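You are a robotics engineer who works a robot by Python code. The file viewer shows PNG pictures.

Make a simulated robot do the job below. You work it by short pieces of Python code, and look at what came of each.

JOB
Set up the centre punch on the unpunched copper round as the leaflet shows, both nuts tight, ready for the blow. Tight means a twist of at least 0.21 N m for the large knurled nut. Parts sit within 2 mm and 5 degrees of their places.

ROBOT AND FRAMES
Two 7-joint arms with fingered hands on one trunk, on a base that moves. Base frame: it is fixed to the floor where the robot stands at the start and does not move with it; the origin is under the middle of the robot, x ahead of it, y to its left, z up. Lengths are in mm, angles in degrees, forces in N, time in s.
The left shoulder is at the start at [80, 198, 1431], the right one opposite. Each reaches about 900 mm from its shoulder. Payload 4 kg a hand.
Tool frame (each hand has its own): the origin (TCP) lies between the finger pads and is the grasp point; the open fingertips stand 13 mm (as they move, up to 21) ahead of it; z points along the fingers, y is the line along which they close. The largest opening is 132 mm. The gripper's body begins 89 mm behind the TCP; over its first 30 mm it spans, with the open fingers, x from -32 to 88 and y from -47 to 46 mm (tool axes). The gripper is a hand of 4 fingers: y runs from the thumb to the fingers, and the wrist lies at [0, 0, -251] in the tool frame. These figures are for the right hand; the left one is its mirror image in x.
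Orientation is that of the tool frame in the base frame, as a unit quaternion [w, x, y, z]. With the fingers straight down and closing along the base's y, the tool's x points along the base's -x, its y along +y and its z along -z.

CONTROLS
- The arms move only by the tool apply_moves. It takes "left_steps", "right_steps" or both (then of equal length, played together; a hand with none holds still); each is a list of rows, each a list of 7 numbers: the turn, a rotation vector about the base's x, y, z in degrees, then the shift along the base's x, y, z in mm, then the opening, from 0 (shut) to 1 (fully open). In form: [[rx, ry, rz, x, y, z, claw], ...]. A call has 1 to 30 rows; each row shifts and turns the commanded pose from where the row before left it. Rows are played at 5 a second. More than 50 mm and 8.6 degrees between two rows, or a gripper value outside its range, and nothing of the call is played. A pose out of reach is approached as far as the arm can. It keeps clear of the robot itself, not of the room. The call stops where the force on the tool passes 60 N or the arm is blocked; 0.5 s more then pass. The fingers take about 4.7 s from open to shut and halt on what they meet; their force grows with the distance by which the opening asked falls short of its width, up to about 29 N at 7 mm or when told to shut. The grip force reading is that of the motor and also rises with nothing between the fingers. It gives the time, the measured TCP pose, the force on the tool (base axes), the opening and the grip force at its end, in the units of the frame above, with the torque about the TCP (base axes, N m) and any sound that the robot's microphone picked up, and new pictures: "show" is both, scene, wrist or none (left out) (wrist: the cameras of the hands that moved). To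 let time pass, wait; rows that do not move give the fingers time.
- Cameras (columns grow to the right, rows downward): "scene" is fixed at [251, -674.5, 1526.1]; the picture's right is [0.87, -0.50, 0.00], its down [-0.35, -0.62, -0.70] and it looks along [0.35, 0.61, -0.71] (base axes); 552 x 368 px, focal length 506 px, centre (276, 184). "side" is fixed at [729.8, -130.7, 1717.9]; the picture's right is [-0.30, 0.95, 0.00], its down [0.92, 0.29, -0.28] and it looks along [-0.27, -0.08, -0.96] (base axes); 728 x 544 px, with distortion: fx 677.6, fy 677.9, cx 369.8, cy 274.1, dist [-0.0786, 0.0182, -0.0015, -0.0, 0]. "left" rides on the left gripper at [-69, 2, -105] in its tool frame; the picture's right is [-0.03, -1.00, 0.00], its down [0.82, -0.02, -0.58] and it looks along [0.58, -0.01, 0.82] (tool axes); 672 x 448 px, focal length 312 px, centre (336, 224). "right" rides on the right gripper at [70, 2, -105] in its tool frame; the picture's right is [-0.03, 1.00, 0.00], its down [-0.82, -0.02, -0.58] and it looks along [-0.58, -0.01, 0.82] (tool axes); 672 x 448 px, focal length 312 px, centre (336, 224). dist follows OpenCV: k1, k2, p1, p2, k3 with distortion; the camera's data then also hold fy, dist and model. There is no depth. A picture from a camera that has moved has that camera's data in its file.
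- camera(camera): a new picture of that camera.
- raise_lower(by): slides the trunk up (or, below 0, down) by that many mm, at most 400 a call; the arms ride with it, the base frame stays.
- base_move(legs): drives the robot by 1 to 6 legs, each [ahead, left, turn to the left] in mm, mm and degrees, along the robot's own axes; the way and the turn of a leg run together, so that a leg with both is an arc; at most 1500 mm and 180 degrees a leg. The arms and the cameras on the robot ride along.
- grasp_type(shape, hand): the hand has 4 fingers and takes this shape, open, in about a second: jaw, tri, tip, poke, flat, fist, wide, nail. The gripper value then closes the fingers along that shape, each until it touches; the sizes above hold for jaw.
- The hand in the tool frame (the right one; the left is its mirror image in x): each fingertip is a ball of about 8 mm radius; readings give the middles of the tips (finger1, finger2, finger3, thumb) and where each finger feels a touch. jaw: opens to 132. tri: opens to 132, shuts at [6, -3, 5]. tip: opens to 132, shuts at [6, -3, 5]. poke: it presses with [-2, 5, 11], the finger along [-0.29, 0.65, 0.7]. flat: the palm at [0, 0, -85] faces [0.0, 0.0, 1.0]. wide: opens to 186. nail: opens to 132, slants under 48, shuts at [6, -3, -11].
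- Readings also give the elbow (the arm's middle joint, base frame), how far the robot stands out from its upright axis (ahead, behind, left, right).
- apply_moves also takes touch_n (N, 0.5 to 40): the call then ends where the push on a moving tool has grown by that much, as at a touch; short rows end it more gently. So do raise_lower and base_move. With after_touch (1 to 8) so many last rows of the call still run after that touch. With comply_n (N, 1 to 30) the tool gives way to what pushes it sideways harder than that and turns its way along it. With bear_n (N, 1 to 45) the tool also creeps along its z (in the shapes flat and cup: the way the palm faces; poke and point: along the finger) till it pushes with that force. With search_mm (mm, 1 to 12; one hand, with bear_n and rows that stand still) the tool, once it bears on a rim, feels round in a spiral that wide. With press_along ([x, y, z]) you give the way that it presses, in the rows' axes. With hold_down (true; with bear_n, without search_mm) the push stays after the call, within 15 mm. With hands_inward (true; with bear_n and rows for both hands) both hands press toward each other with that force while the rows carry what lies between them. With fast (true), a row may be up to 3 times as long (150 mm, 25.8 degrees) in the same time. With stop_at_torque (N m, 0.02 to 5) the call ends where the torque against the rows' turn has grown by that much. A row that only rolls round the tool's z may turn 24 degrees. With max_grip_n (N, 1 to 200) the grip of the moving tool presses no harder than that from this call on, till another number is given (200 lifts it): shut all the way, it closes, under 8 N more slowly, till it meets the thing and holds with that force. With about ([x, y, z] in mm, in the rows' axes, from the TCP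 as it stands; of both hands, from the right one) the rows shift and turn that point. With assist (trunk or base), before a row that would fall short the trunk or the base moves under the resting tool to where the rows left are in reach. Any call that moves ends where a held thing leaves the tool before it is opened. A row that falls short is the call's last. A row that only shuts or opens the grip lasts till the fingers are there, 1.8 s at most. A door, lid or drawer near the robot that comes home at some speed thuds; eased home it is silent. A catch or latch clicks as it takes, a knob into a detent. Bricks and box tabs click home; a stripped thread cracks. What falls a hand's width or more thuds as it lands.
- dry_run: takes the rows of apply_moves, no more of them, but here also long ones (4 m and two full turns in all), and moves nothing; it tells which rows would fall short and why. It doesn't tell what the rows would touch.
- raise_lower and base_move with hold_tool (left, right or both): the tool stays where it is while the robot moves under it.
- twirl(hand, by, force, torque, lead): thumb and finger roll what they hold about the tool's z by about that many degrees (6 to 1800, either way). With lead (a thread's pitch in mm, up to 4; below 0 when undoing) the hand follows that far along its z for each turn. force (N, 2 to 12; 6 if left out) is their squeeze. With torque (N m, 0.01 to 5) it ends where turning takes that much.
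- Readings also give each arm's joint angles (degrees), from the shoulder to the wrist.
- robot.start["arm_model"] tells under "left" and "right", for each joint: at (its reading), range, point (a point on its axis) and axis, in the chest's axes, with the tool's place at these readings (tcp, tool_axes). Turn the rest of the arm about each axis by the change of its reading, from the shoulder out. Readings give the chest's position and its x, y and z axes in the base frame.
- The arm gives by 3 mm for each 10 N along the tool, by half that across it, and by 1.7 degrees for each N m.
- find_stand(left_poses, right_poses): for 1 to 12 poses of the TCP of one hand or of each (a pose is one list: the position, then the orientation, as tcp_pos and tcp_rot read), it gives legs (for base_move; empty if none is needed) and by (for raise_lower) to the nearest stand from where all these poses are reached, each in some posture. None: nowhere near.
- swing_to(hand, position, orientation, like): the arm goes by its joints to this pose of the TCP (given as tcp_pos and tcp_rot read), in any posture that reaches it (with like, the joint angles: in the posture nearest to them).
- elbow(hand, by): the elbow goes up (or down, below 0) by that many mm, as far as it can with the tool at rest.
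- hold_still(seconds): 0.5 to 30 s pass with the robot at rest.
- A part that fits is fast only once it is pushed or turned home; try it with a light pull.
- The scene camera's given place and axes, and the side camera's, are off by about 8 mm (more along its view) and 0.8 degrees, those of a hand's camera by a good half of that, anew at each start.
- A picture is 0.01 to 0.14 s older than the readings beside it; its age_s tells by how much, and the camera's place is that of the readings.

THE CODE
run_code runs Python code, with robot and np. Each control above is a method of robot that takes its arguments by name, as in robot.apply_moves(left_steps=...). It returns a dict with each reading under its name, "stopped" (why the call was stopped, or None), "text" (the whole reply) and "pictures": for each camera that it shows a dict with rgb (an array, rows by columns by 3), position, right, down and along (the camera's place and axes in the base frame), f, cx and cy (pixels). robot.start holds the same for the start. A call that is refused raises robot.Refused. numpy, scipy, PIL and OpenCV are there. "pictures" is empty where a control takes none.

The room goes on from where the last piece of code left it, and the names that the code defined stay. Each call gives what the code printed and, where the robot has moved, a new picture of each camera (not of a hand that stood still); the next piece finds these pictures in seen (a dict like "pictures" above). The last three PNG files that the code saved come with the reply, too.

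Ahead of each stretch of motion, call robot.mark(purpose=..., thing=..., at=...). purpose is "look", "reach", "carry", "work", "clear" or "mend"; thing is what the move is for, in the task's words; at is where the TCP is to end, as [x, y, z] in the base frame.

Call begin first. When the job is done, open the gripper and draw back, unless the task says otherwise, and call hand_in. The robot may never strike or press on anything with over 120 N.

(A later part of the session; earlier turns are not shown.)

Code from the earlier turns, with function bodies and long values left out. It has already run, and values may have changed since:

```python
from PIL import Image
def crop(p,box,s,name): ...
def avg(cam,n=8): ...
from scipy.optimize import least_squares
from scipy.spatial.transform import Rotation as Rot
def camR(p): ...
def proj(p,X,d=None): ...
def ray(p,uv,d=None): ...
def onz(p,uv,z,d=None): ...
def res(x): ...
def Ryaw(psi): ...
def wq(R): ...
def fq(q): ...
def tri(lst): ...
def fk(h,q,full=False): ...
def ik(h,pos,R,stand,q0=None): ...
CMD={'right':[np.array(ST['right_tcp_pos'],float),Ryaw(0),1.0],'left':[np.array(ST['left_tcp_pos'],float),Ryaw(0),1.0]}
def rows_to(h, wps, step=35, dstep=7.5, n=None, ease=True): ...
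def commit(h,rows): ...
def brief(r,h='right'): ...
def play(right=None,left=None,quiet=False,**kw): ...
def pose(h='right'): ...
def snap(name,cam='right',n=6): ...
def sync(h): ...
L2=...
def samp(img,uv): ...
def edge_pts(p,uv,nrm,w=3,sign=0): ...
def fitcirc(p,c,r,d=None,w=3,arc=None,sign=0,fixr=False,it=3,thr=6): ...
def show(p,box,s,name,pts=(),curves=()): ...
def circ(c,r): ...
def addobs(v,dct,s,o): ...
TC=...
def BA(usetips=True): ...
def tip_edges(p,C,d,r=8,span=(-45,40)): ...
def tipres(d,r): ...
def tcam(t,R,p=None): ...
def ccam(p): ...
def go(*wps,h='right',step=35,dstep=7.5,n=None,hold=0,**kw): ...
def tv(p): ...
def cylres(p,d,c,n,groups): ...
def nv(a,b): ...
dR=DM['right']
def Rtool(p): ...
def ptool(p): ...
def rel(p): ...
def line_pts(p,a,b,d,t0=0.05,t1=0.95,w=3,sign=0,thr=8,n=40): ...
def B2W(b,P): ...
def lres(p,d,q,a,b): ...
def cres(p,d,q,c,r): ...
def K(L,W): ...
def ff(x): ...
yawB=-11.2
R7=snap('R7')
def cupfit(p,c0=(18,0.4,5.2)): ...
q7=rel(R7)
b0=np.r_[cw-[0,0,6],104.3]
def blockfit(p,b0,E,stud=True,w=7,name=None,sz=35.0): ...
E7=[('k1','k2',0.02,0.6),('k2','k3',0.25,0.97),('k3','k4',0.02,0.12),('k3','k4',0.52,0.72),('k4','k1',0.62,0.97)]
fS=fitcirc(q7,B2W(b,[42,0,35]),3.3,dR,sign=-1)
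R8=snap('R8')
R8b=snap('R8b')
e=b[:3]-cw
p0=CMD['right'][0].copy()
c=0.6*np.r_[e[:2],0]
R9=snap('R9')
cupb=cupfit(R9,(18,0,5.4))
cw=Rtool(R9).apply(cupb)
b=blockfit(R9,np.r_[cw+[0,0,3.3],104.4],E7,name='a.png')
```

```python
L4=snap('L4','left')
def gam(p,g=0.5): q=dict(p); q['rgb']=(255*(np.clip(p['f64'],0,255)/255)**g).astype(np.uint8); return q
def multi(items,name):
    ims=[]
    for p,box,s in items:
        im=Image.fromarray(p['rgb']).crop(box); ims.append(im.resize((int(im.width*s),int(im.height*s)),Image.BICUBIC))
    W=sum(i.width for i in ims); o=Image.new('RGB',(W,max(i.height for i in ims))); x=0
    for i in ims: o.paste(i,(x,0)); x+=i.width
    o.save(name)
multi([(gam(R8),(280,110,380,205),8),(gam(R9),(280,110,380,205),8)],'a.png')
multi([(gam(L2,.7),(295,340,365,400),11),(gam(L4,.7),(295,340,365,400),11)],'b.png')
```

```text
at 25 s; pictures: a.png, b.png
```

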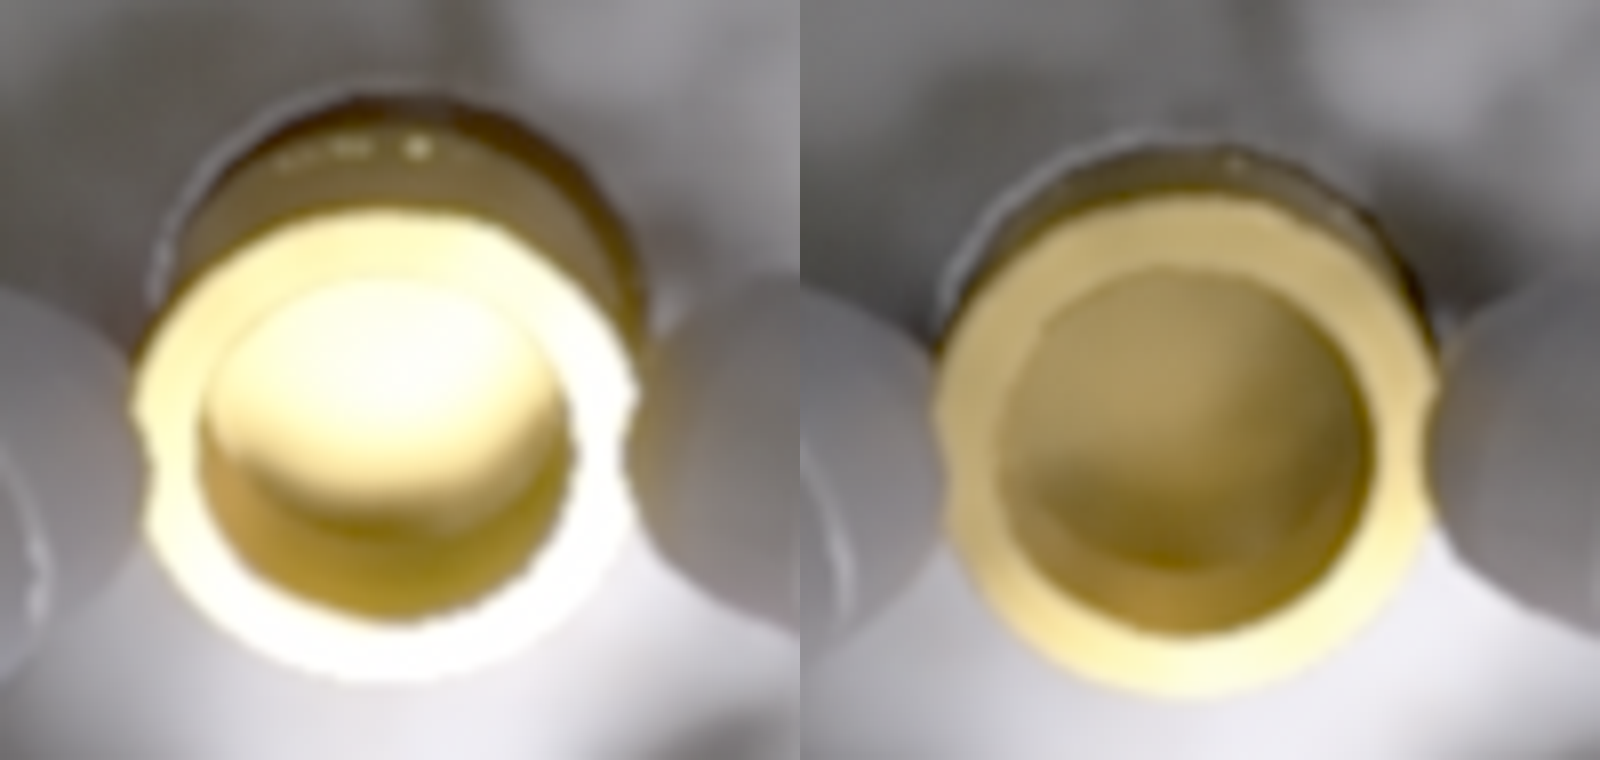

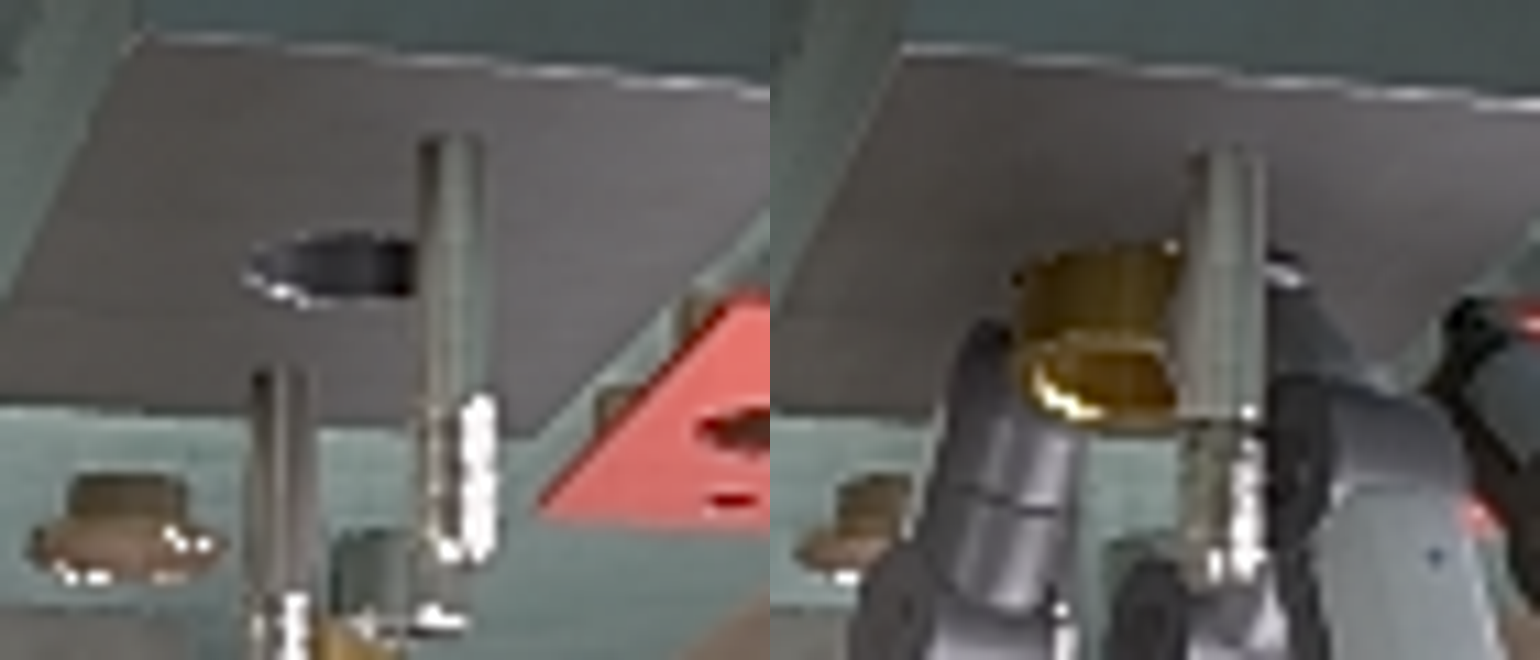

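```python
p0=CMD['right'][0].copy(); c=Ryaw(yawB).apply([-1.0,0,0])
r=go((p0+c+[0,0,0.6],None,None),n=2,hold=2)
R10=snap('R10'); cupb=cupfit(R10,(18.3,0,4.4)); cw=Rtool(R10).apply(cupb)
b=blockfit(R10,b+[-1,0,0,0],E7); print(b[:3]-cw, Rtool(R10).inv().apply(b[:3]))
multi([(gam(R9),(280,110,380,205),8),(gam(R10),(280,110,380,205),8)],'a.png')
```

```text
clock: 25.7
right_tcp_pos: [527.2, 17.5, 798.5]
right_tcp_rot: [0.0, 0.096, 0.995, 0.0]
right_ft_force: [-0.9, 0.5, 3.8]
right_mean force: [-1.29, 0.32, 3.88]
right_torque: [0.03, 0.06, 0.01]
right_gripper_width: 18.5
right_grasp_force: 0.5
right_shape: tip
right_fingertips: [[17.6, 17.8, 5.2], [-17.8, 16.2, 5.3], [-18.3, -15.8, 4.5], [17.8, -18.9, 6.4]]
right_touch: [[18.7, 15.1, 11.2], -, -, [19.0, -16.3, 10.4]]
right_joint angles: [-25.6, 7.4, 57.9, 34.8, 43.7, -124.6, -9.7]
right joints allow a turn about the tool's z of: [190.0, -170.0]
chest position: [1.2, 1.6, 1236.1]
stops so far: 1
cup [18.77 -0.01  4.04 -5.86 -2.58 -0.06] 0.05973630258154472
block [-17.15   3.19 -14.99 104.32] 0.28097265288007023 [30, 40, 40, 40, 32] abs [511.33  20.79 783.36] cmd [513.06  20.79 781.39]
[0.19 0.35 0.95] [17.42 -0.17 15.01]
at 26 s; pictures: scene, side, a.png
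```

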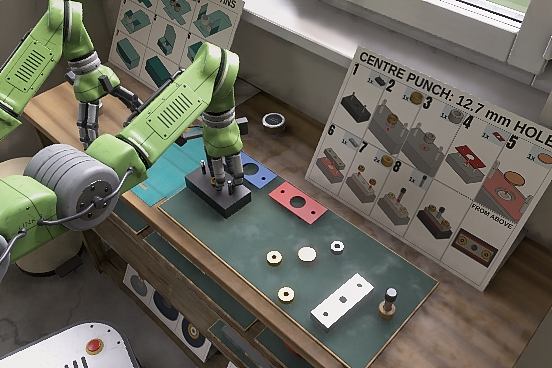

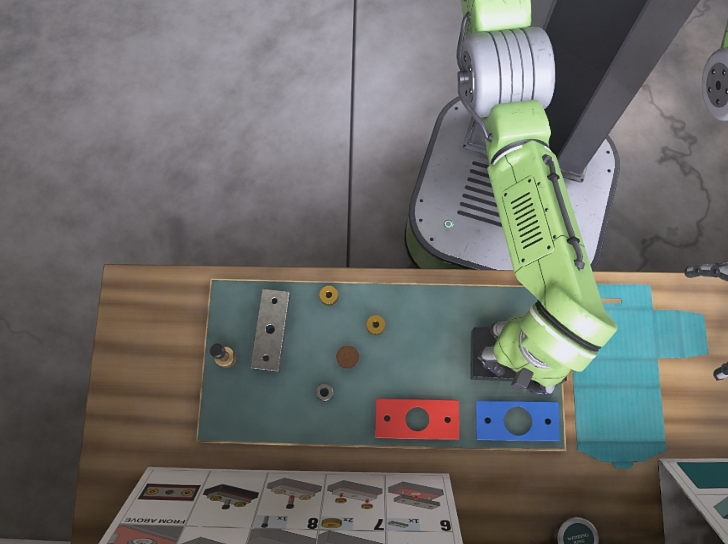

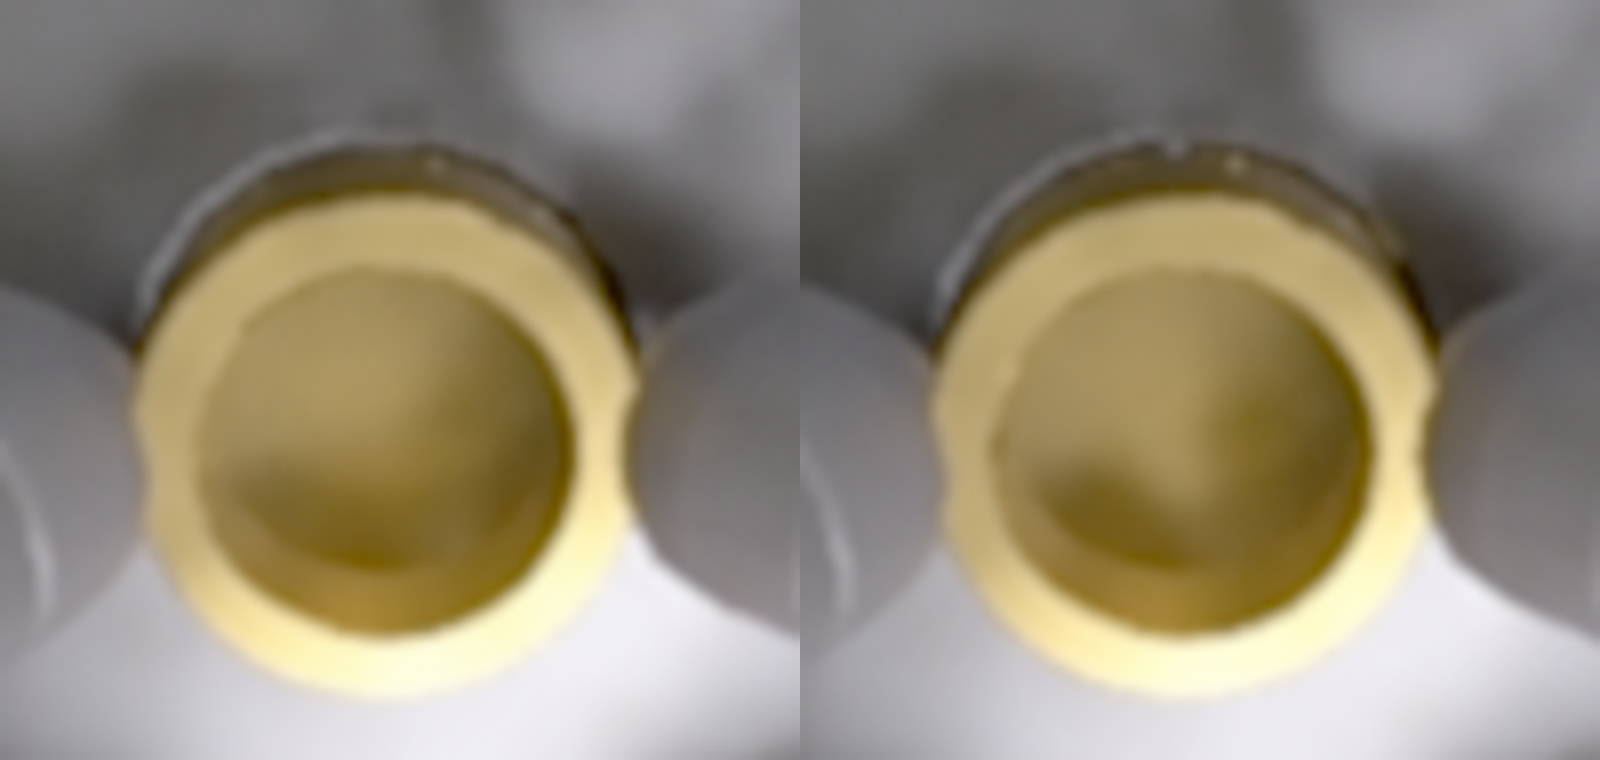

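```python
p0=CMD['right'][0].copy()
r=go((p0+[-0.3,0,1.8],None,None),n=2,hold=2)
R11=snap('R11'); cupb=cupfit(R11,(18.3,0,4.4)); cw=Rtool(R11).apply(cupb)
b=blockfit(R11,b+[-1,0,0,0],E7); print(b[:3]-cw, Rtool(R11).inv().apply(b[:3]))
multi([(gam(R10),(280,110,380,205),8),(gam(R11),(280,110,380,205),8)],'a.png')
```

```text
clock: 26.6
right_tcp_pos: [527.5, 17.3, 798.8]
right_tcp_rot: [0.0, 0.096, 0.995, -0.001]
right_ft_force: [-0.2, -0.5, 0.0]
right_mean force: [-0.68, 0.1, 0.32]
right_torque: [0.02, 0.01, -0.01]
right_gripper_width: 18.4
right_grasp_force: 0.8
right_shape: tip
right_fingertips: [[18.0, 19.2, 6.1], [-17.8, 16.2, 5.3], [-18.3, -15.8, 4.5], [17.8, -18.9, 6.4]]
right_touch: [[18.9, 12.0, 6.7], -, -, [17.8, -12.0, 6.1]]
right_joint angles: [-25.6, 7.3, 58.0, 34.9, 43.6, -124.7, -9.6]
right joints allow a turn about the tool's z of: [190.0, -170.0]
chest position: [1.7, 1.6, 1236.1]
stops so far: 1
cup [18.81  0.12  4.03 -3.64 -2.7   0.03] 0.06806110552433786
block [-17.38   3.43 -15.61 104.38] 0.240394693426041 [31, 40, 40, 40, 33] abs [510.68  20.57 783.43] cmd [512.53  21.03 782.56]
[0.43 0.42 0.38] [17.71  0.05 15.62]
at 27 s; pictures: scene, side, a.png
```

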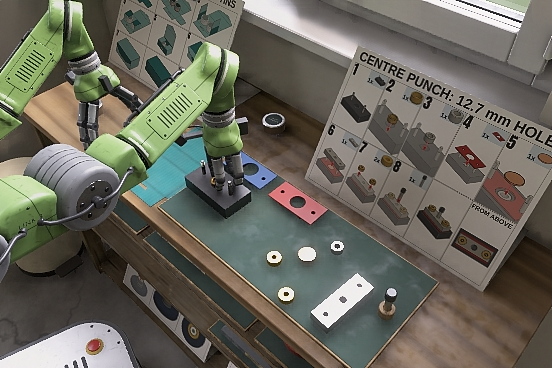

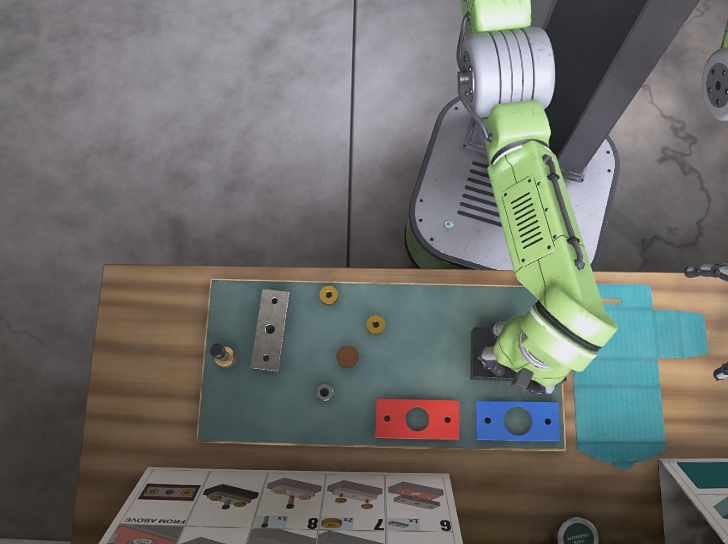

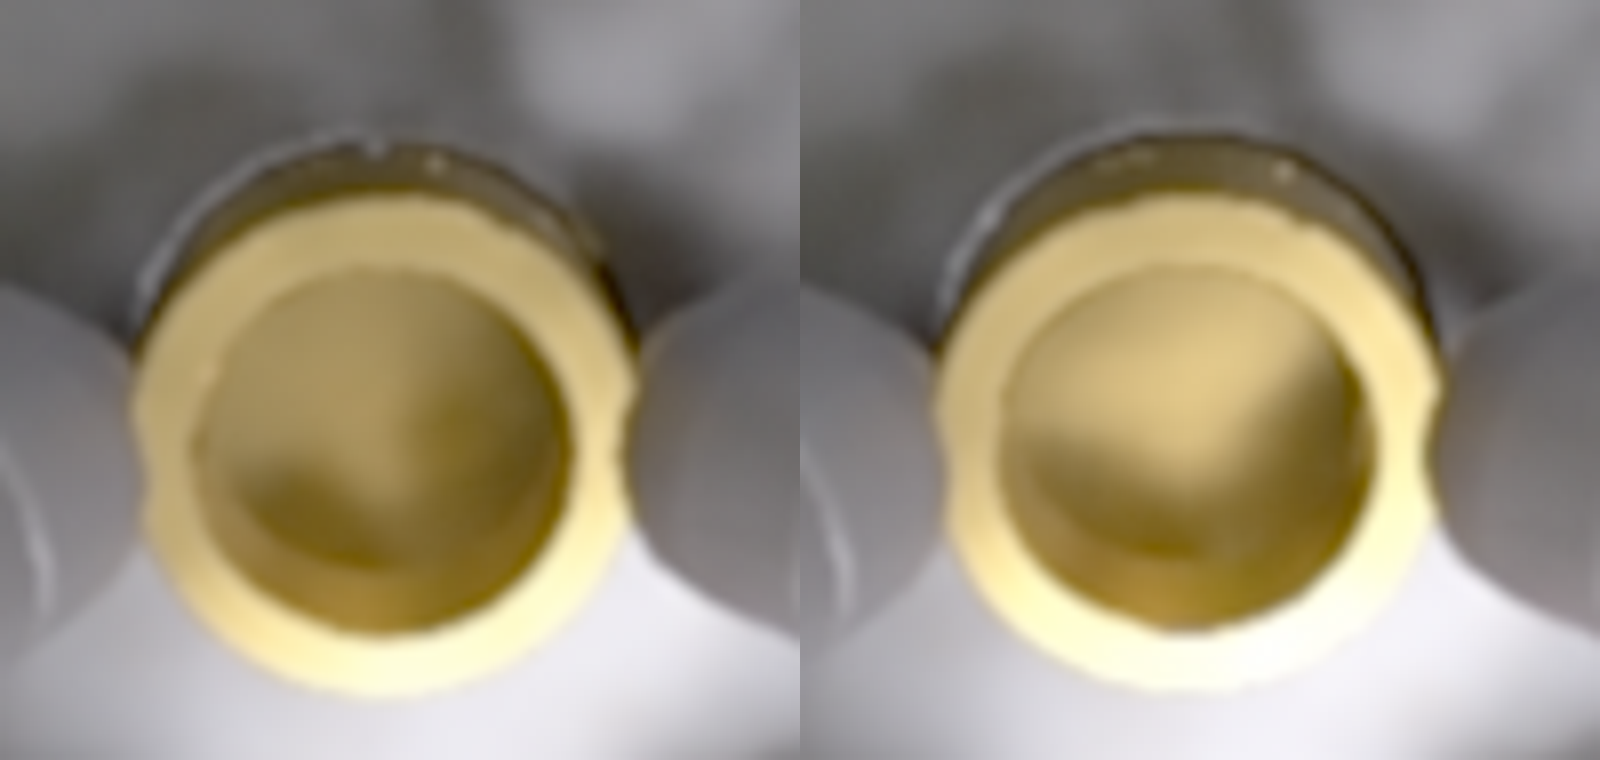

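```python
robot.mark(purpose='clear',thing='brass slug cup',at=(CMD['right'][0]+[0.5,0,0.5]).tolist())
r=play(right=[[0,0,0,0.5,-0.2,0.2,0.145],[0,0,0,0,0,0,0.145],[0,0,0,0,0,0.3,0.2],[0,0,0,0,0,0.5,0.26]])
R12=snap('R12')
multi([(gam(R11),(280,110,380,205),8),(gam(R12),(280,110,380,205),8)],'a.png')
```

```text
clock: 28.4
right_tcp_pos: [528.8, 17.4, 799.3]
right_tcp_rot: [0.0, 0.096, 0.995, -0.001]
right_ft_force: [0.1, -0.6, -0.2]
right_torque: [-0.02, -0.01, 0.01]
right_gripper_width: 34.4
right_grasp_force: 0.2
right_shape: tip
right_fingertips: [[18.8, 24.7, 5.3], [-18.5, 24.6, 4.8], [-18.2, -25.4, 5.6], [18.0, -24.3, 4.7]]
right_joint angles: [-25.5, 7.4, 58.0, 34.8, 43.7, -124.8, -9.7]
right joints allow a turn about the tool's z of: [190.0, -170.0]
chest position: [1.7, 1.0, 1237.0]
stops so far: 1
at 28 s; pictures: scene, right, side, a.png
```

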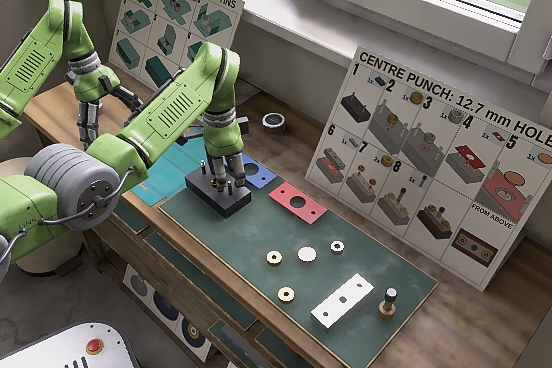

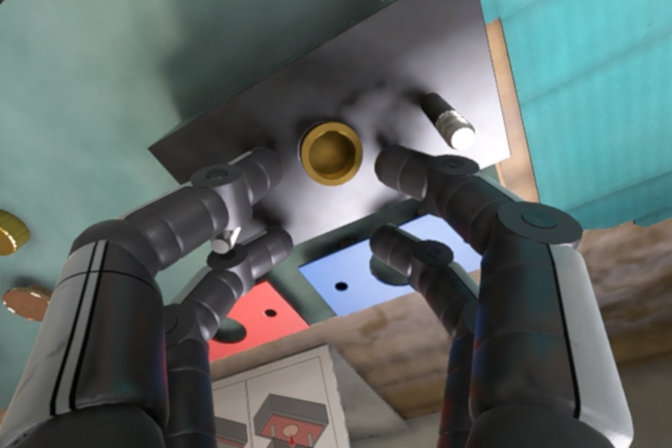

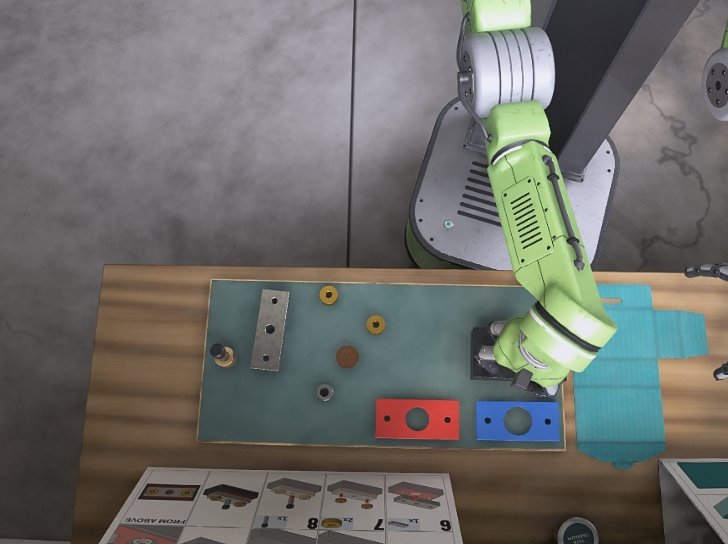

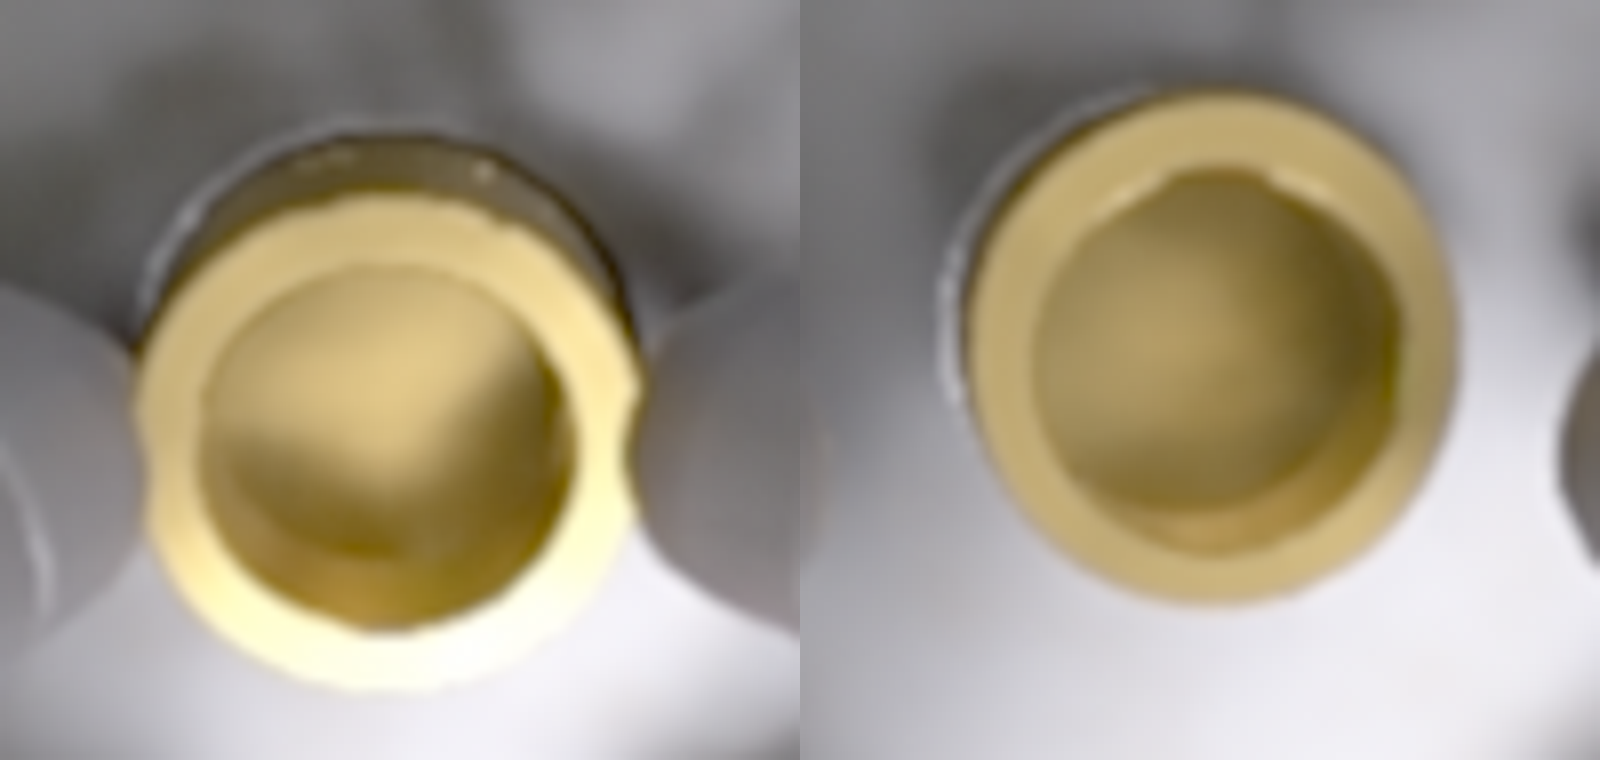

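```python
R12=snap('R12'); L5=snap('L5','left'); S5=snap('S5','scene')
t=tv(R12); c0=onz(t,np.array([1216-800,350])/8+[280,110],7,dR)[0]
def ringfit(p,c0,n0,ro,ri,arco=None,arci=None,so=0,si=0,w=4):
    t=tv(p); x=np.r_[c0,n0,0]
    for it in range(4):
        n=nv(x[3],x[4]); e1=np.cross([0,1,0],n); e1/=np.linalg.norm(e1); e2=np.cross(n,e1); G=[]
        for r,arc,sg in((ro,arco,so),(ri,arci,si)):
            if r is None: continue
            th=np.radians(np.arange(0,360,5) if arc is None else np.concatenate([np.arange(a,b,4) for a,b in arc]))
            uv=proj(t,x[:3]+r*(np.cos(th)[:,None]*e1+np.sin(th)[:,None]*e2),dR); nn=uv-proj(t,x[:3],dR); nn/=np.linalg.norm(nn,axis=1,keepdims=True)
            q,m=edge_pts(p,uv,nn,w if it==0 else 2.5,sg); G.append((q[m>8],r))
        s=least_squares(lambda x:np.r_[cylres(t,dR,x[:3],nv(x[3],x[4]),[(q,r+(x[5] if r==ro else -x[5]),0) for q,r in G]),x[5]*(0.1 if ri else 100)],x,loss='soft_l1',f_scale=.1); x=s.x
    print('ring',x,np.median(abs(s.fun))); return x,[g[0] for g in G]
x,pts=ringfit(R12,c0,[-12,-6],12,9)
b=blockfit(R12,b,E7[:3]+E7[4:]); print(Rtool(R12).inv().apply(b[:3]))
show(R12,(280,110,380,205),10,'a.png',pts)
multi([(gam(L4,.7),(295,340,365,400),11),(gam(L5,.7),(295,340,365,400),11)],'b.png'); crop(S5,(180,150,260,220),12,'c.png')
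```

```text
ring [ 21.18   1.62   9.06 -13.63 -10.76  -0.05] 0.0968844237202422
block [-18.58   3.95 -16.84 104.36] 0.15671963215662882 [27, 40, 40, 31] abs [510.66  20.84 782.22] cmd [511.84  21.35 782.33]
[18.99  0.33 16.84]
at 28 s; pictures: a.png, b.png, c.png
```

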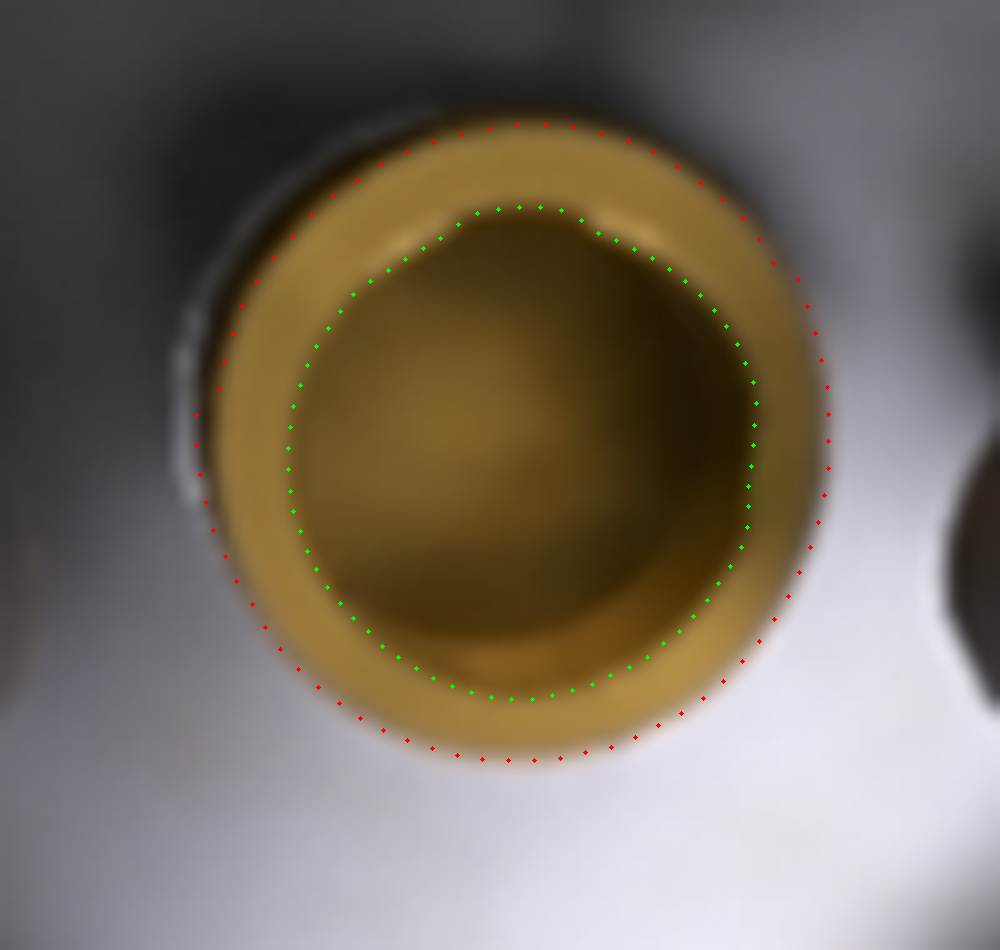

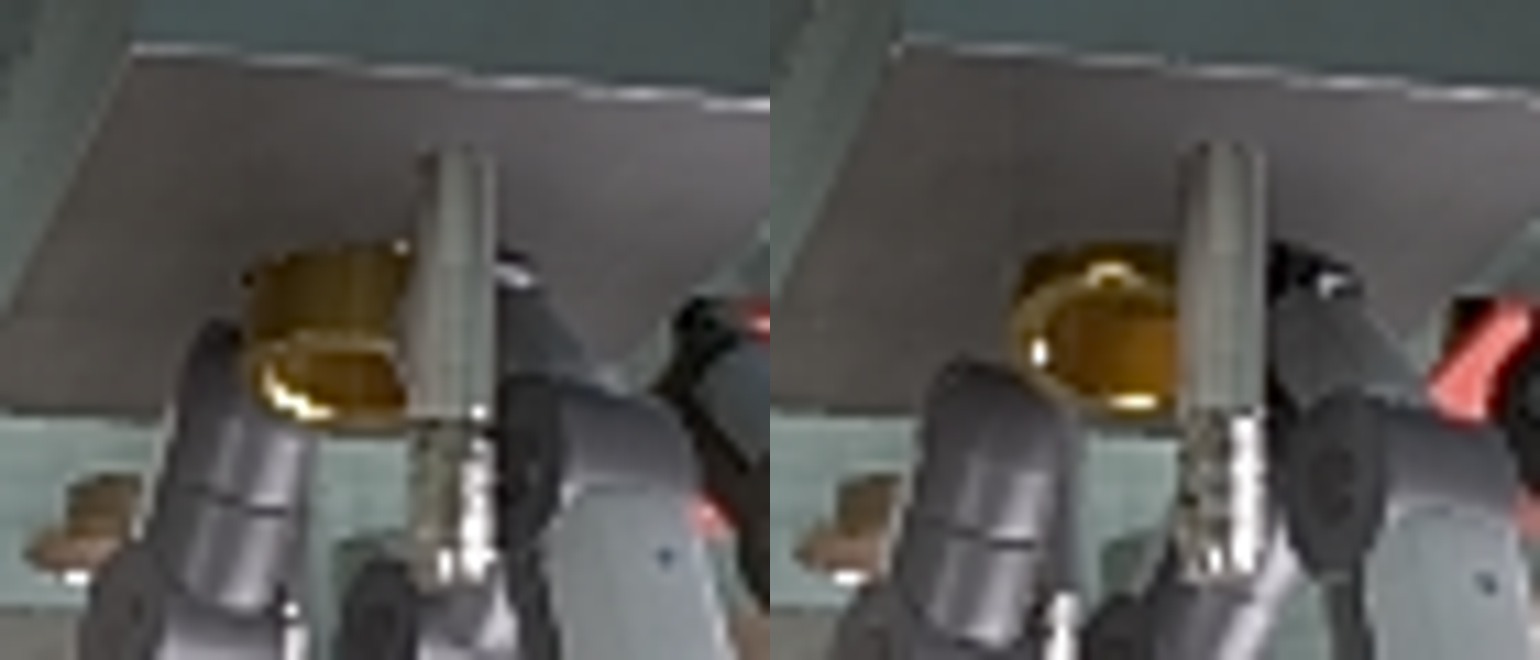

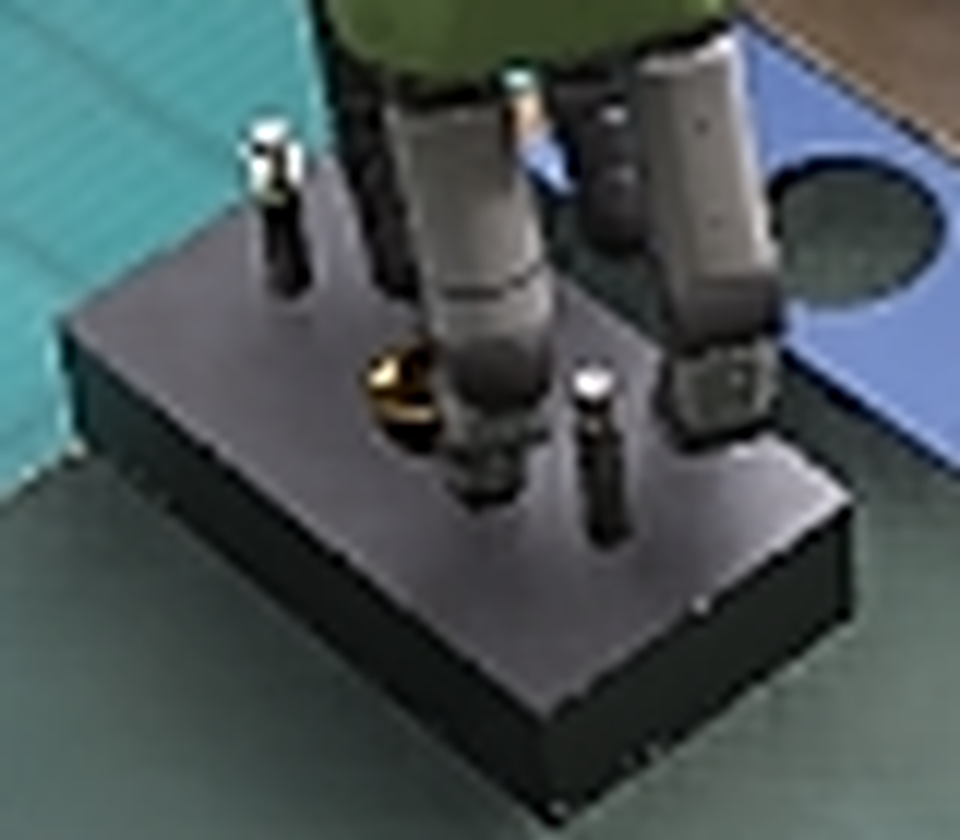

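```python
cupT12=x.copy(); b12=b.copy(); cmd12=CMD['right'][0].copy()
T=cmd12+Ryaw(yawB).apply([2.2,1.0,0])+[0,0,14]
robot.mark(purpose='mend',thing='brass slug cup',at=T.tolist())
r=go((T,None,0.3),n=3,quiet=True)
r=robot.grasp_type(shape='nail',hand='right'); brief(r)
r=play(right=[[0,0,0,0,0,0,0.28]]*2)
R13=snap('R13'); L6=snap('L6','left')
multi([(gam(R13,.7),(170,90,490,290),4.8)],'a.png'); multi([(gam(L6,.7),(280,335,400,415),11)],'b.png')
```

```text
clock: 30.2
right_tcp_pos: [527.8, 19.4, 813.8]
right_tcp_rot: [0.0, 0.096, 0.995, -0.001]
right_ft_force: [0.6, 0.1, 0.7]
right_torque: [0.01, 0.0, 0.01]
right_gripper_width: 122.8
right_grasp_force: 0.1
right_shape: nail
right_fingertips: [[16.9, 73.1, 6.0], [-19.0, 73.0, 6.5], [-17.7, -72.5, 6.3], [18.2, -72.1, 5.5]]
right_joint angles: [-25.8, 6.6, 60.8, 34.4, 45.2, -127.3, -7.8]
chest position: [1.7, 1.0, 1237.0]
stops so far: 1
clock: 33.0
right_tcp_pos: [527.7, 19.4, 813.8]
right_tcp_rot: [0.0, 0.096, 0.995, -0.001]
right_ft_force: [-1.3, 0.3, 0.5]
right_mean force: [0.23, -0.08, 0.02]
right_torque: [-0.02, 0.02, -0.01]
right_gripper_width: 36.6
right_grasp_force: 0.0
right_shape: nail
right_fingertips: [[18.1, 25.4, -11.7], [-18.1, 25.9, -11.0], [-17.7, -25.9, -11.4], [18.4, -26.8, -11.8]]
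right_joint angles: [-25.8, 6.6, 60.8, 34.4, 45.2, -127.3, -7.8]
right joints allow a turn about the tool's z of: [190.0, -180.0]
chest position: [1.7, 1.0, 1237.0]
stops so far: 1
at 33 s; pictures: scene, right, side, a.png, b.png
```

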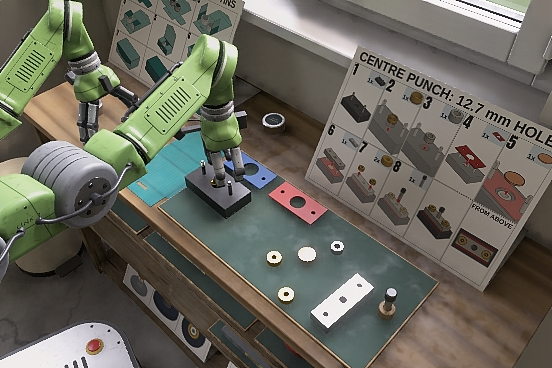

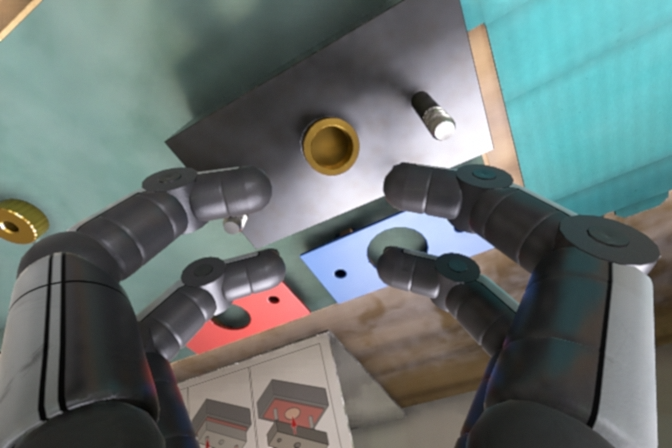

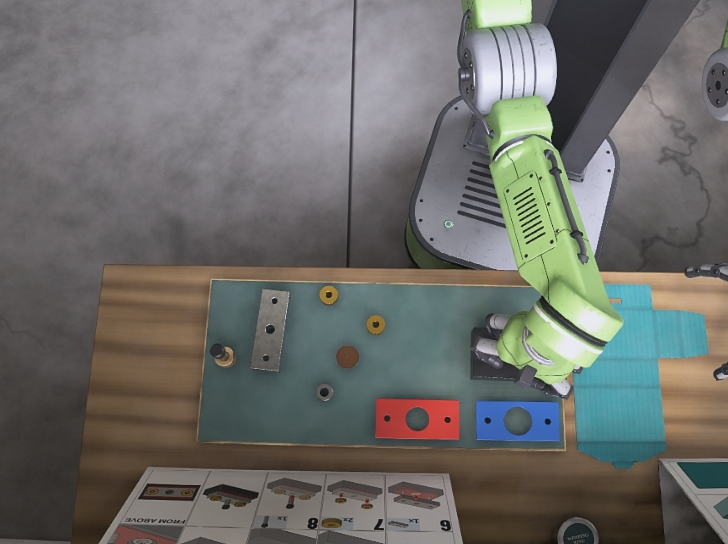

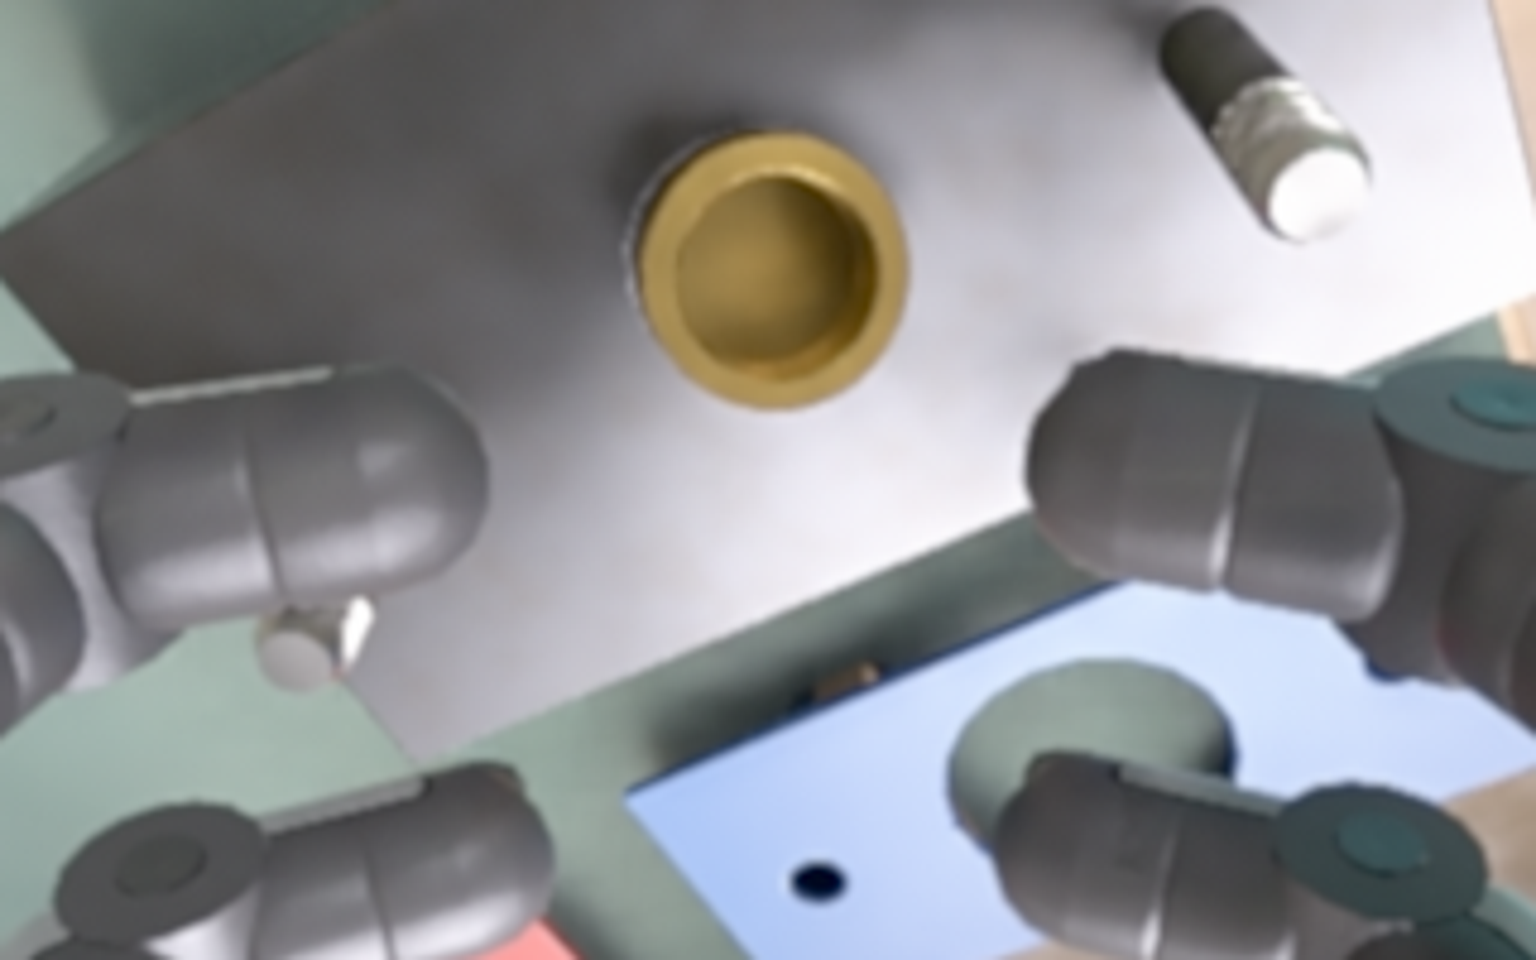

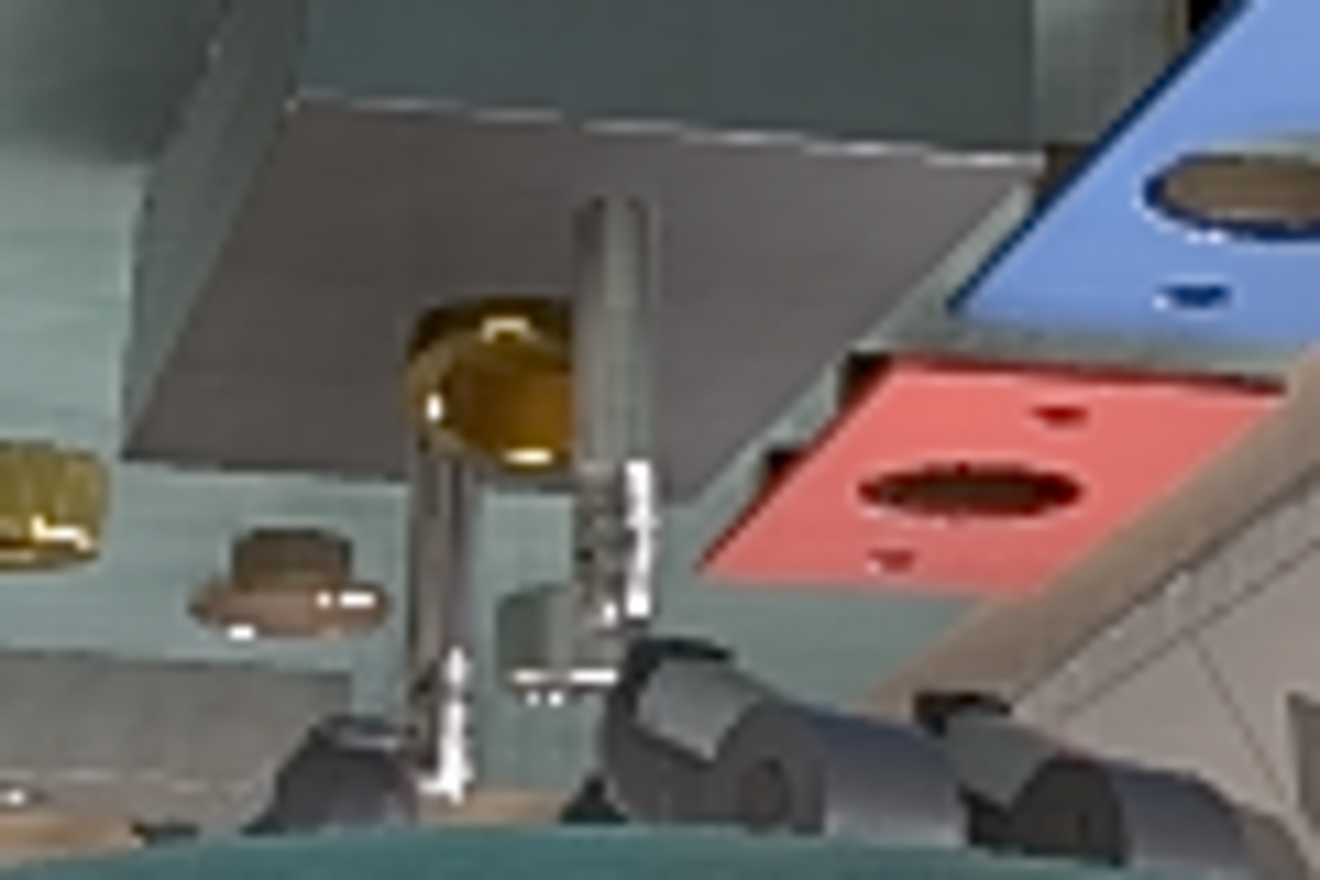

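```python
def onx(uv,x):
    o,v=ray(TC,uv,dR); return o+v*((x-o[0])/v[:,0])[:,None]
for xx in(-13,-14,-15): print('R5 idle nail',onx(np.array([(555,845),(725,838)])/7+[240,110],xx).tolist())
print('DIP R5 far',onx(np.array([(180,1010),(1085,995)])/7+[240,110],-8.6))
print('nail far',onx(np.array([(512,768),(1035,757)])/4.8+[170,90],-13)); print('nail near',onx(np.array([(432,372),(1082,358)])/4.8+[170,90],23))
print('DIP',onx(np.array([(160,868),(1380,842)])/4.8+[170,90],-8.6))
for p,c0 in((R12,cupT12[:3]),(R13,cupT12[:3]+[-1.5,-1.5,14])):
    x,pts=ringfit(p,c0,cupT12[3:5],12,9,w=5)
    bb=blockfit(p,b12+([0,0,0,0] if p is R12 else [1,-1.8,-14,0]),E7[:3]+E7[4:]); bt=Rtool(p).inv().apply(bb[:3]); print(x[:3]-bt, 'bottom',x[:3]+12*nv(*x[3:5])-bt)
multi([(gam(R13,.6),(215,155,285,300),7),(gam(R13,.6),(365,155,445,300),7),(gam(R13,.6),(290,105,370,185),7)],'a.png')
```

```text
R5 idle nail [[-13.0, -5.259245940385195, 7.30563232933406], [-13.0, 5.438208737037518, 7.730820444365349]]
R5 idle nail [[-14.000000000000014, -5.378644106909887, 8.64683857971238], [-14.0, 5.4492984585554645, 9.077213152721214]]
R5 idle nail [[-15.0, -5.498042273434576, 9.988044830090672], [-14.999999999999986, 5.460388180073412, 10.42360586107705]]
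DIP R5 far [[ -8.6  -24.44 -12.99]
 [ -8.6   24.57 -12.96]]
nail far [[-13.   -22.08  -5.35]
 [-13.    22.33  -5.03]]
nail near [[ 23.   -23.19  -3.92]
 [ 23.    23.38  -3.87]]
DIP [[ -8.6  -45.35 -21.48]
 [ -8.6   45.6  -20.7 ]]
ring [ 21.18   1.62   9.06 -13.63 -10.76  -0.05] 0.09688374455638282
block [-18.58   3.95 -16.84 104.36] 0.1566708091053084 [27, 40, 40, 31] abs [510.66  20.84 782.22] cmd [509.87  22.75 796.33]
[ 2.19  1.29 -7.78] bottom [-0.59 -0.89  3.69]
ring [18.37  1.11 23.45 -9.54 -7.13 -0.02] 0.0947856816711905
block [-16.05   2.99 -31.09 104.38] 0.1644743649119622 [25, 40, 40, 24] abs [512.08  21.1  782.37] cmd [512.4   21.79 782.09]
[ 2.03  1.21 -7.64] bottom [ 0.06 -0.26  4.11]
at 33 s; pictures: a.png
```

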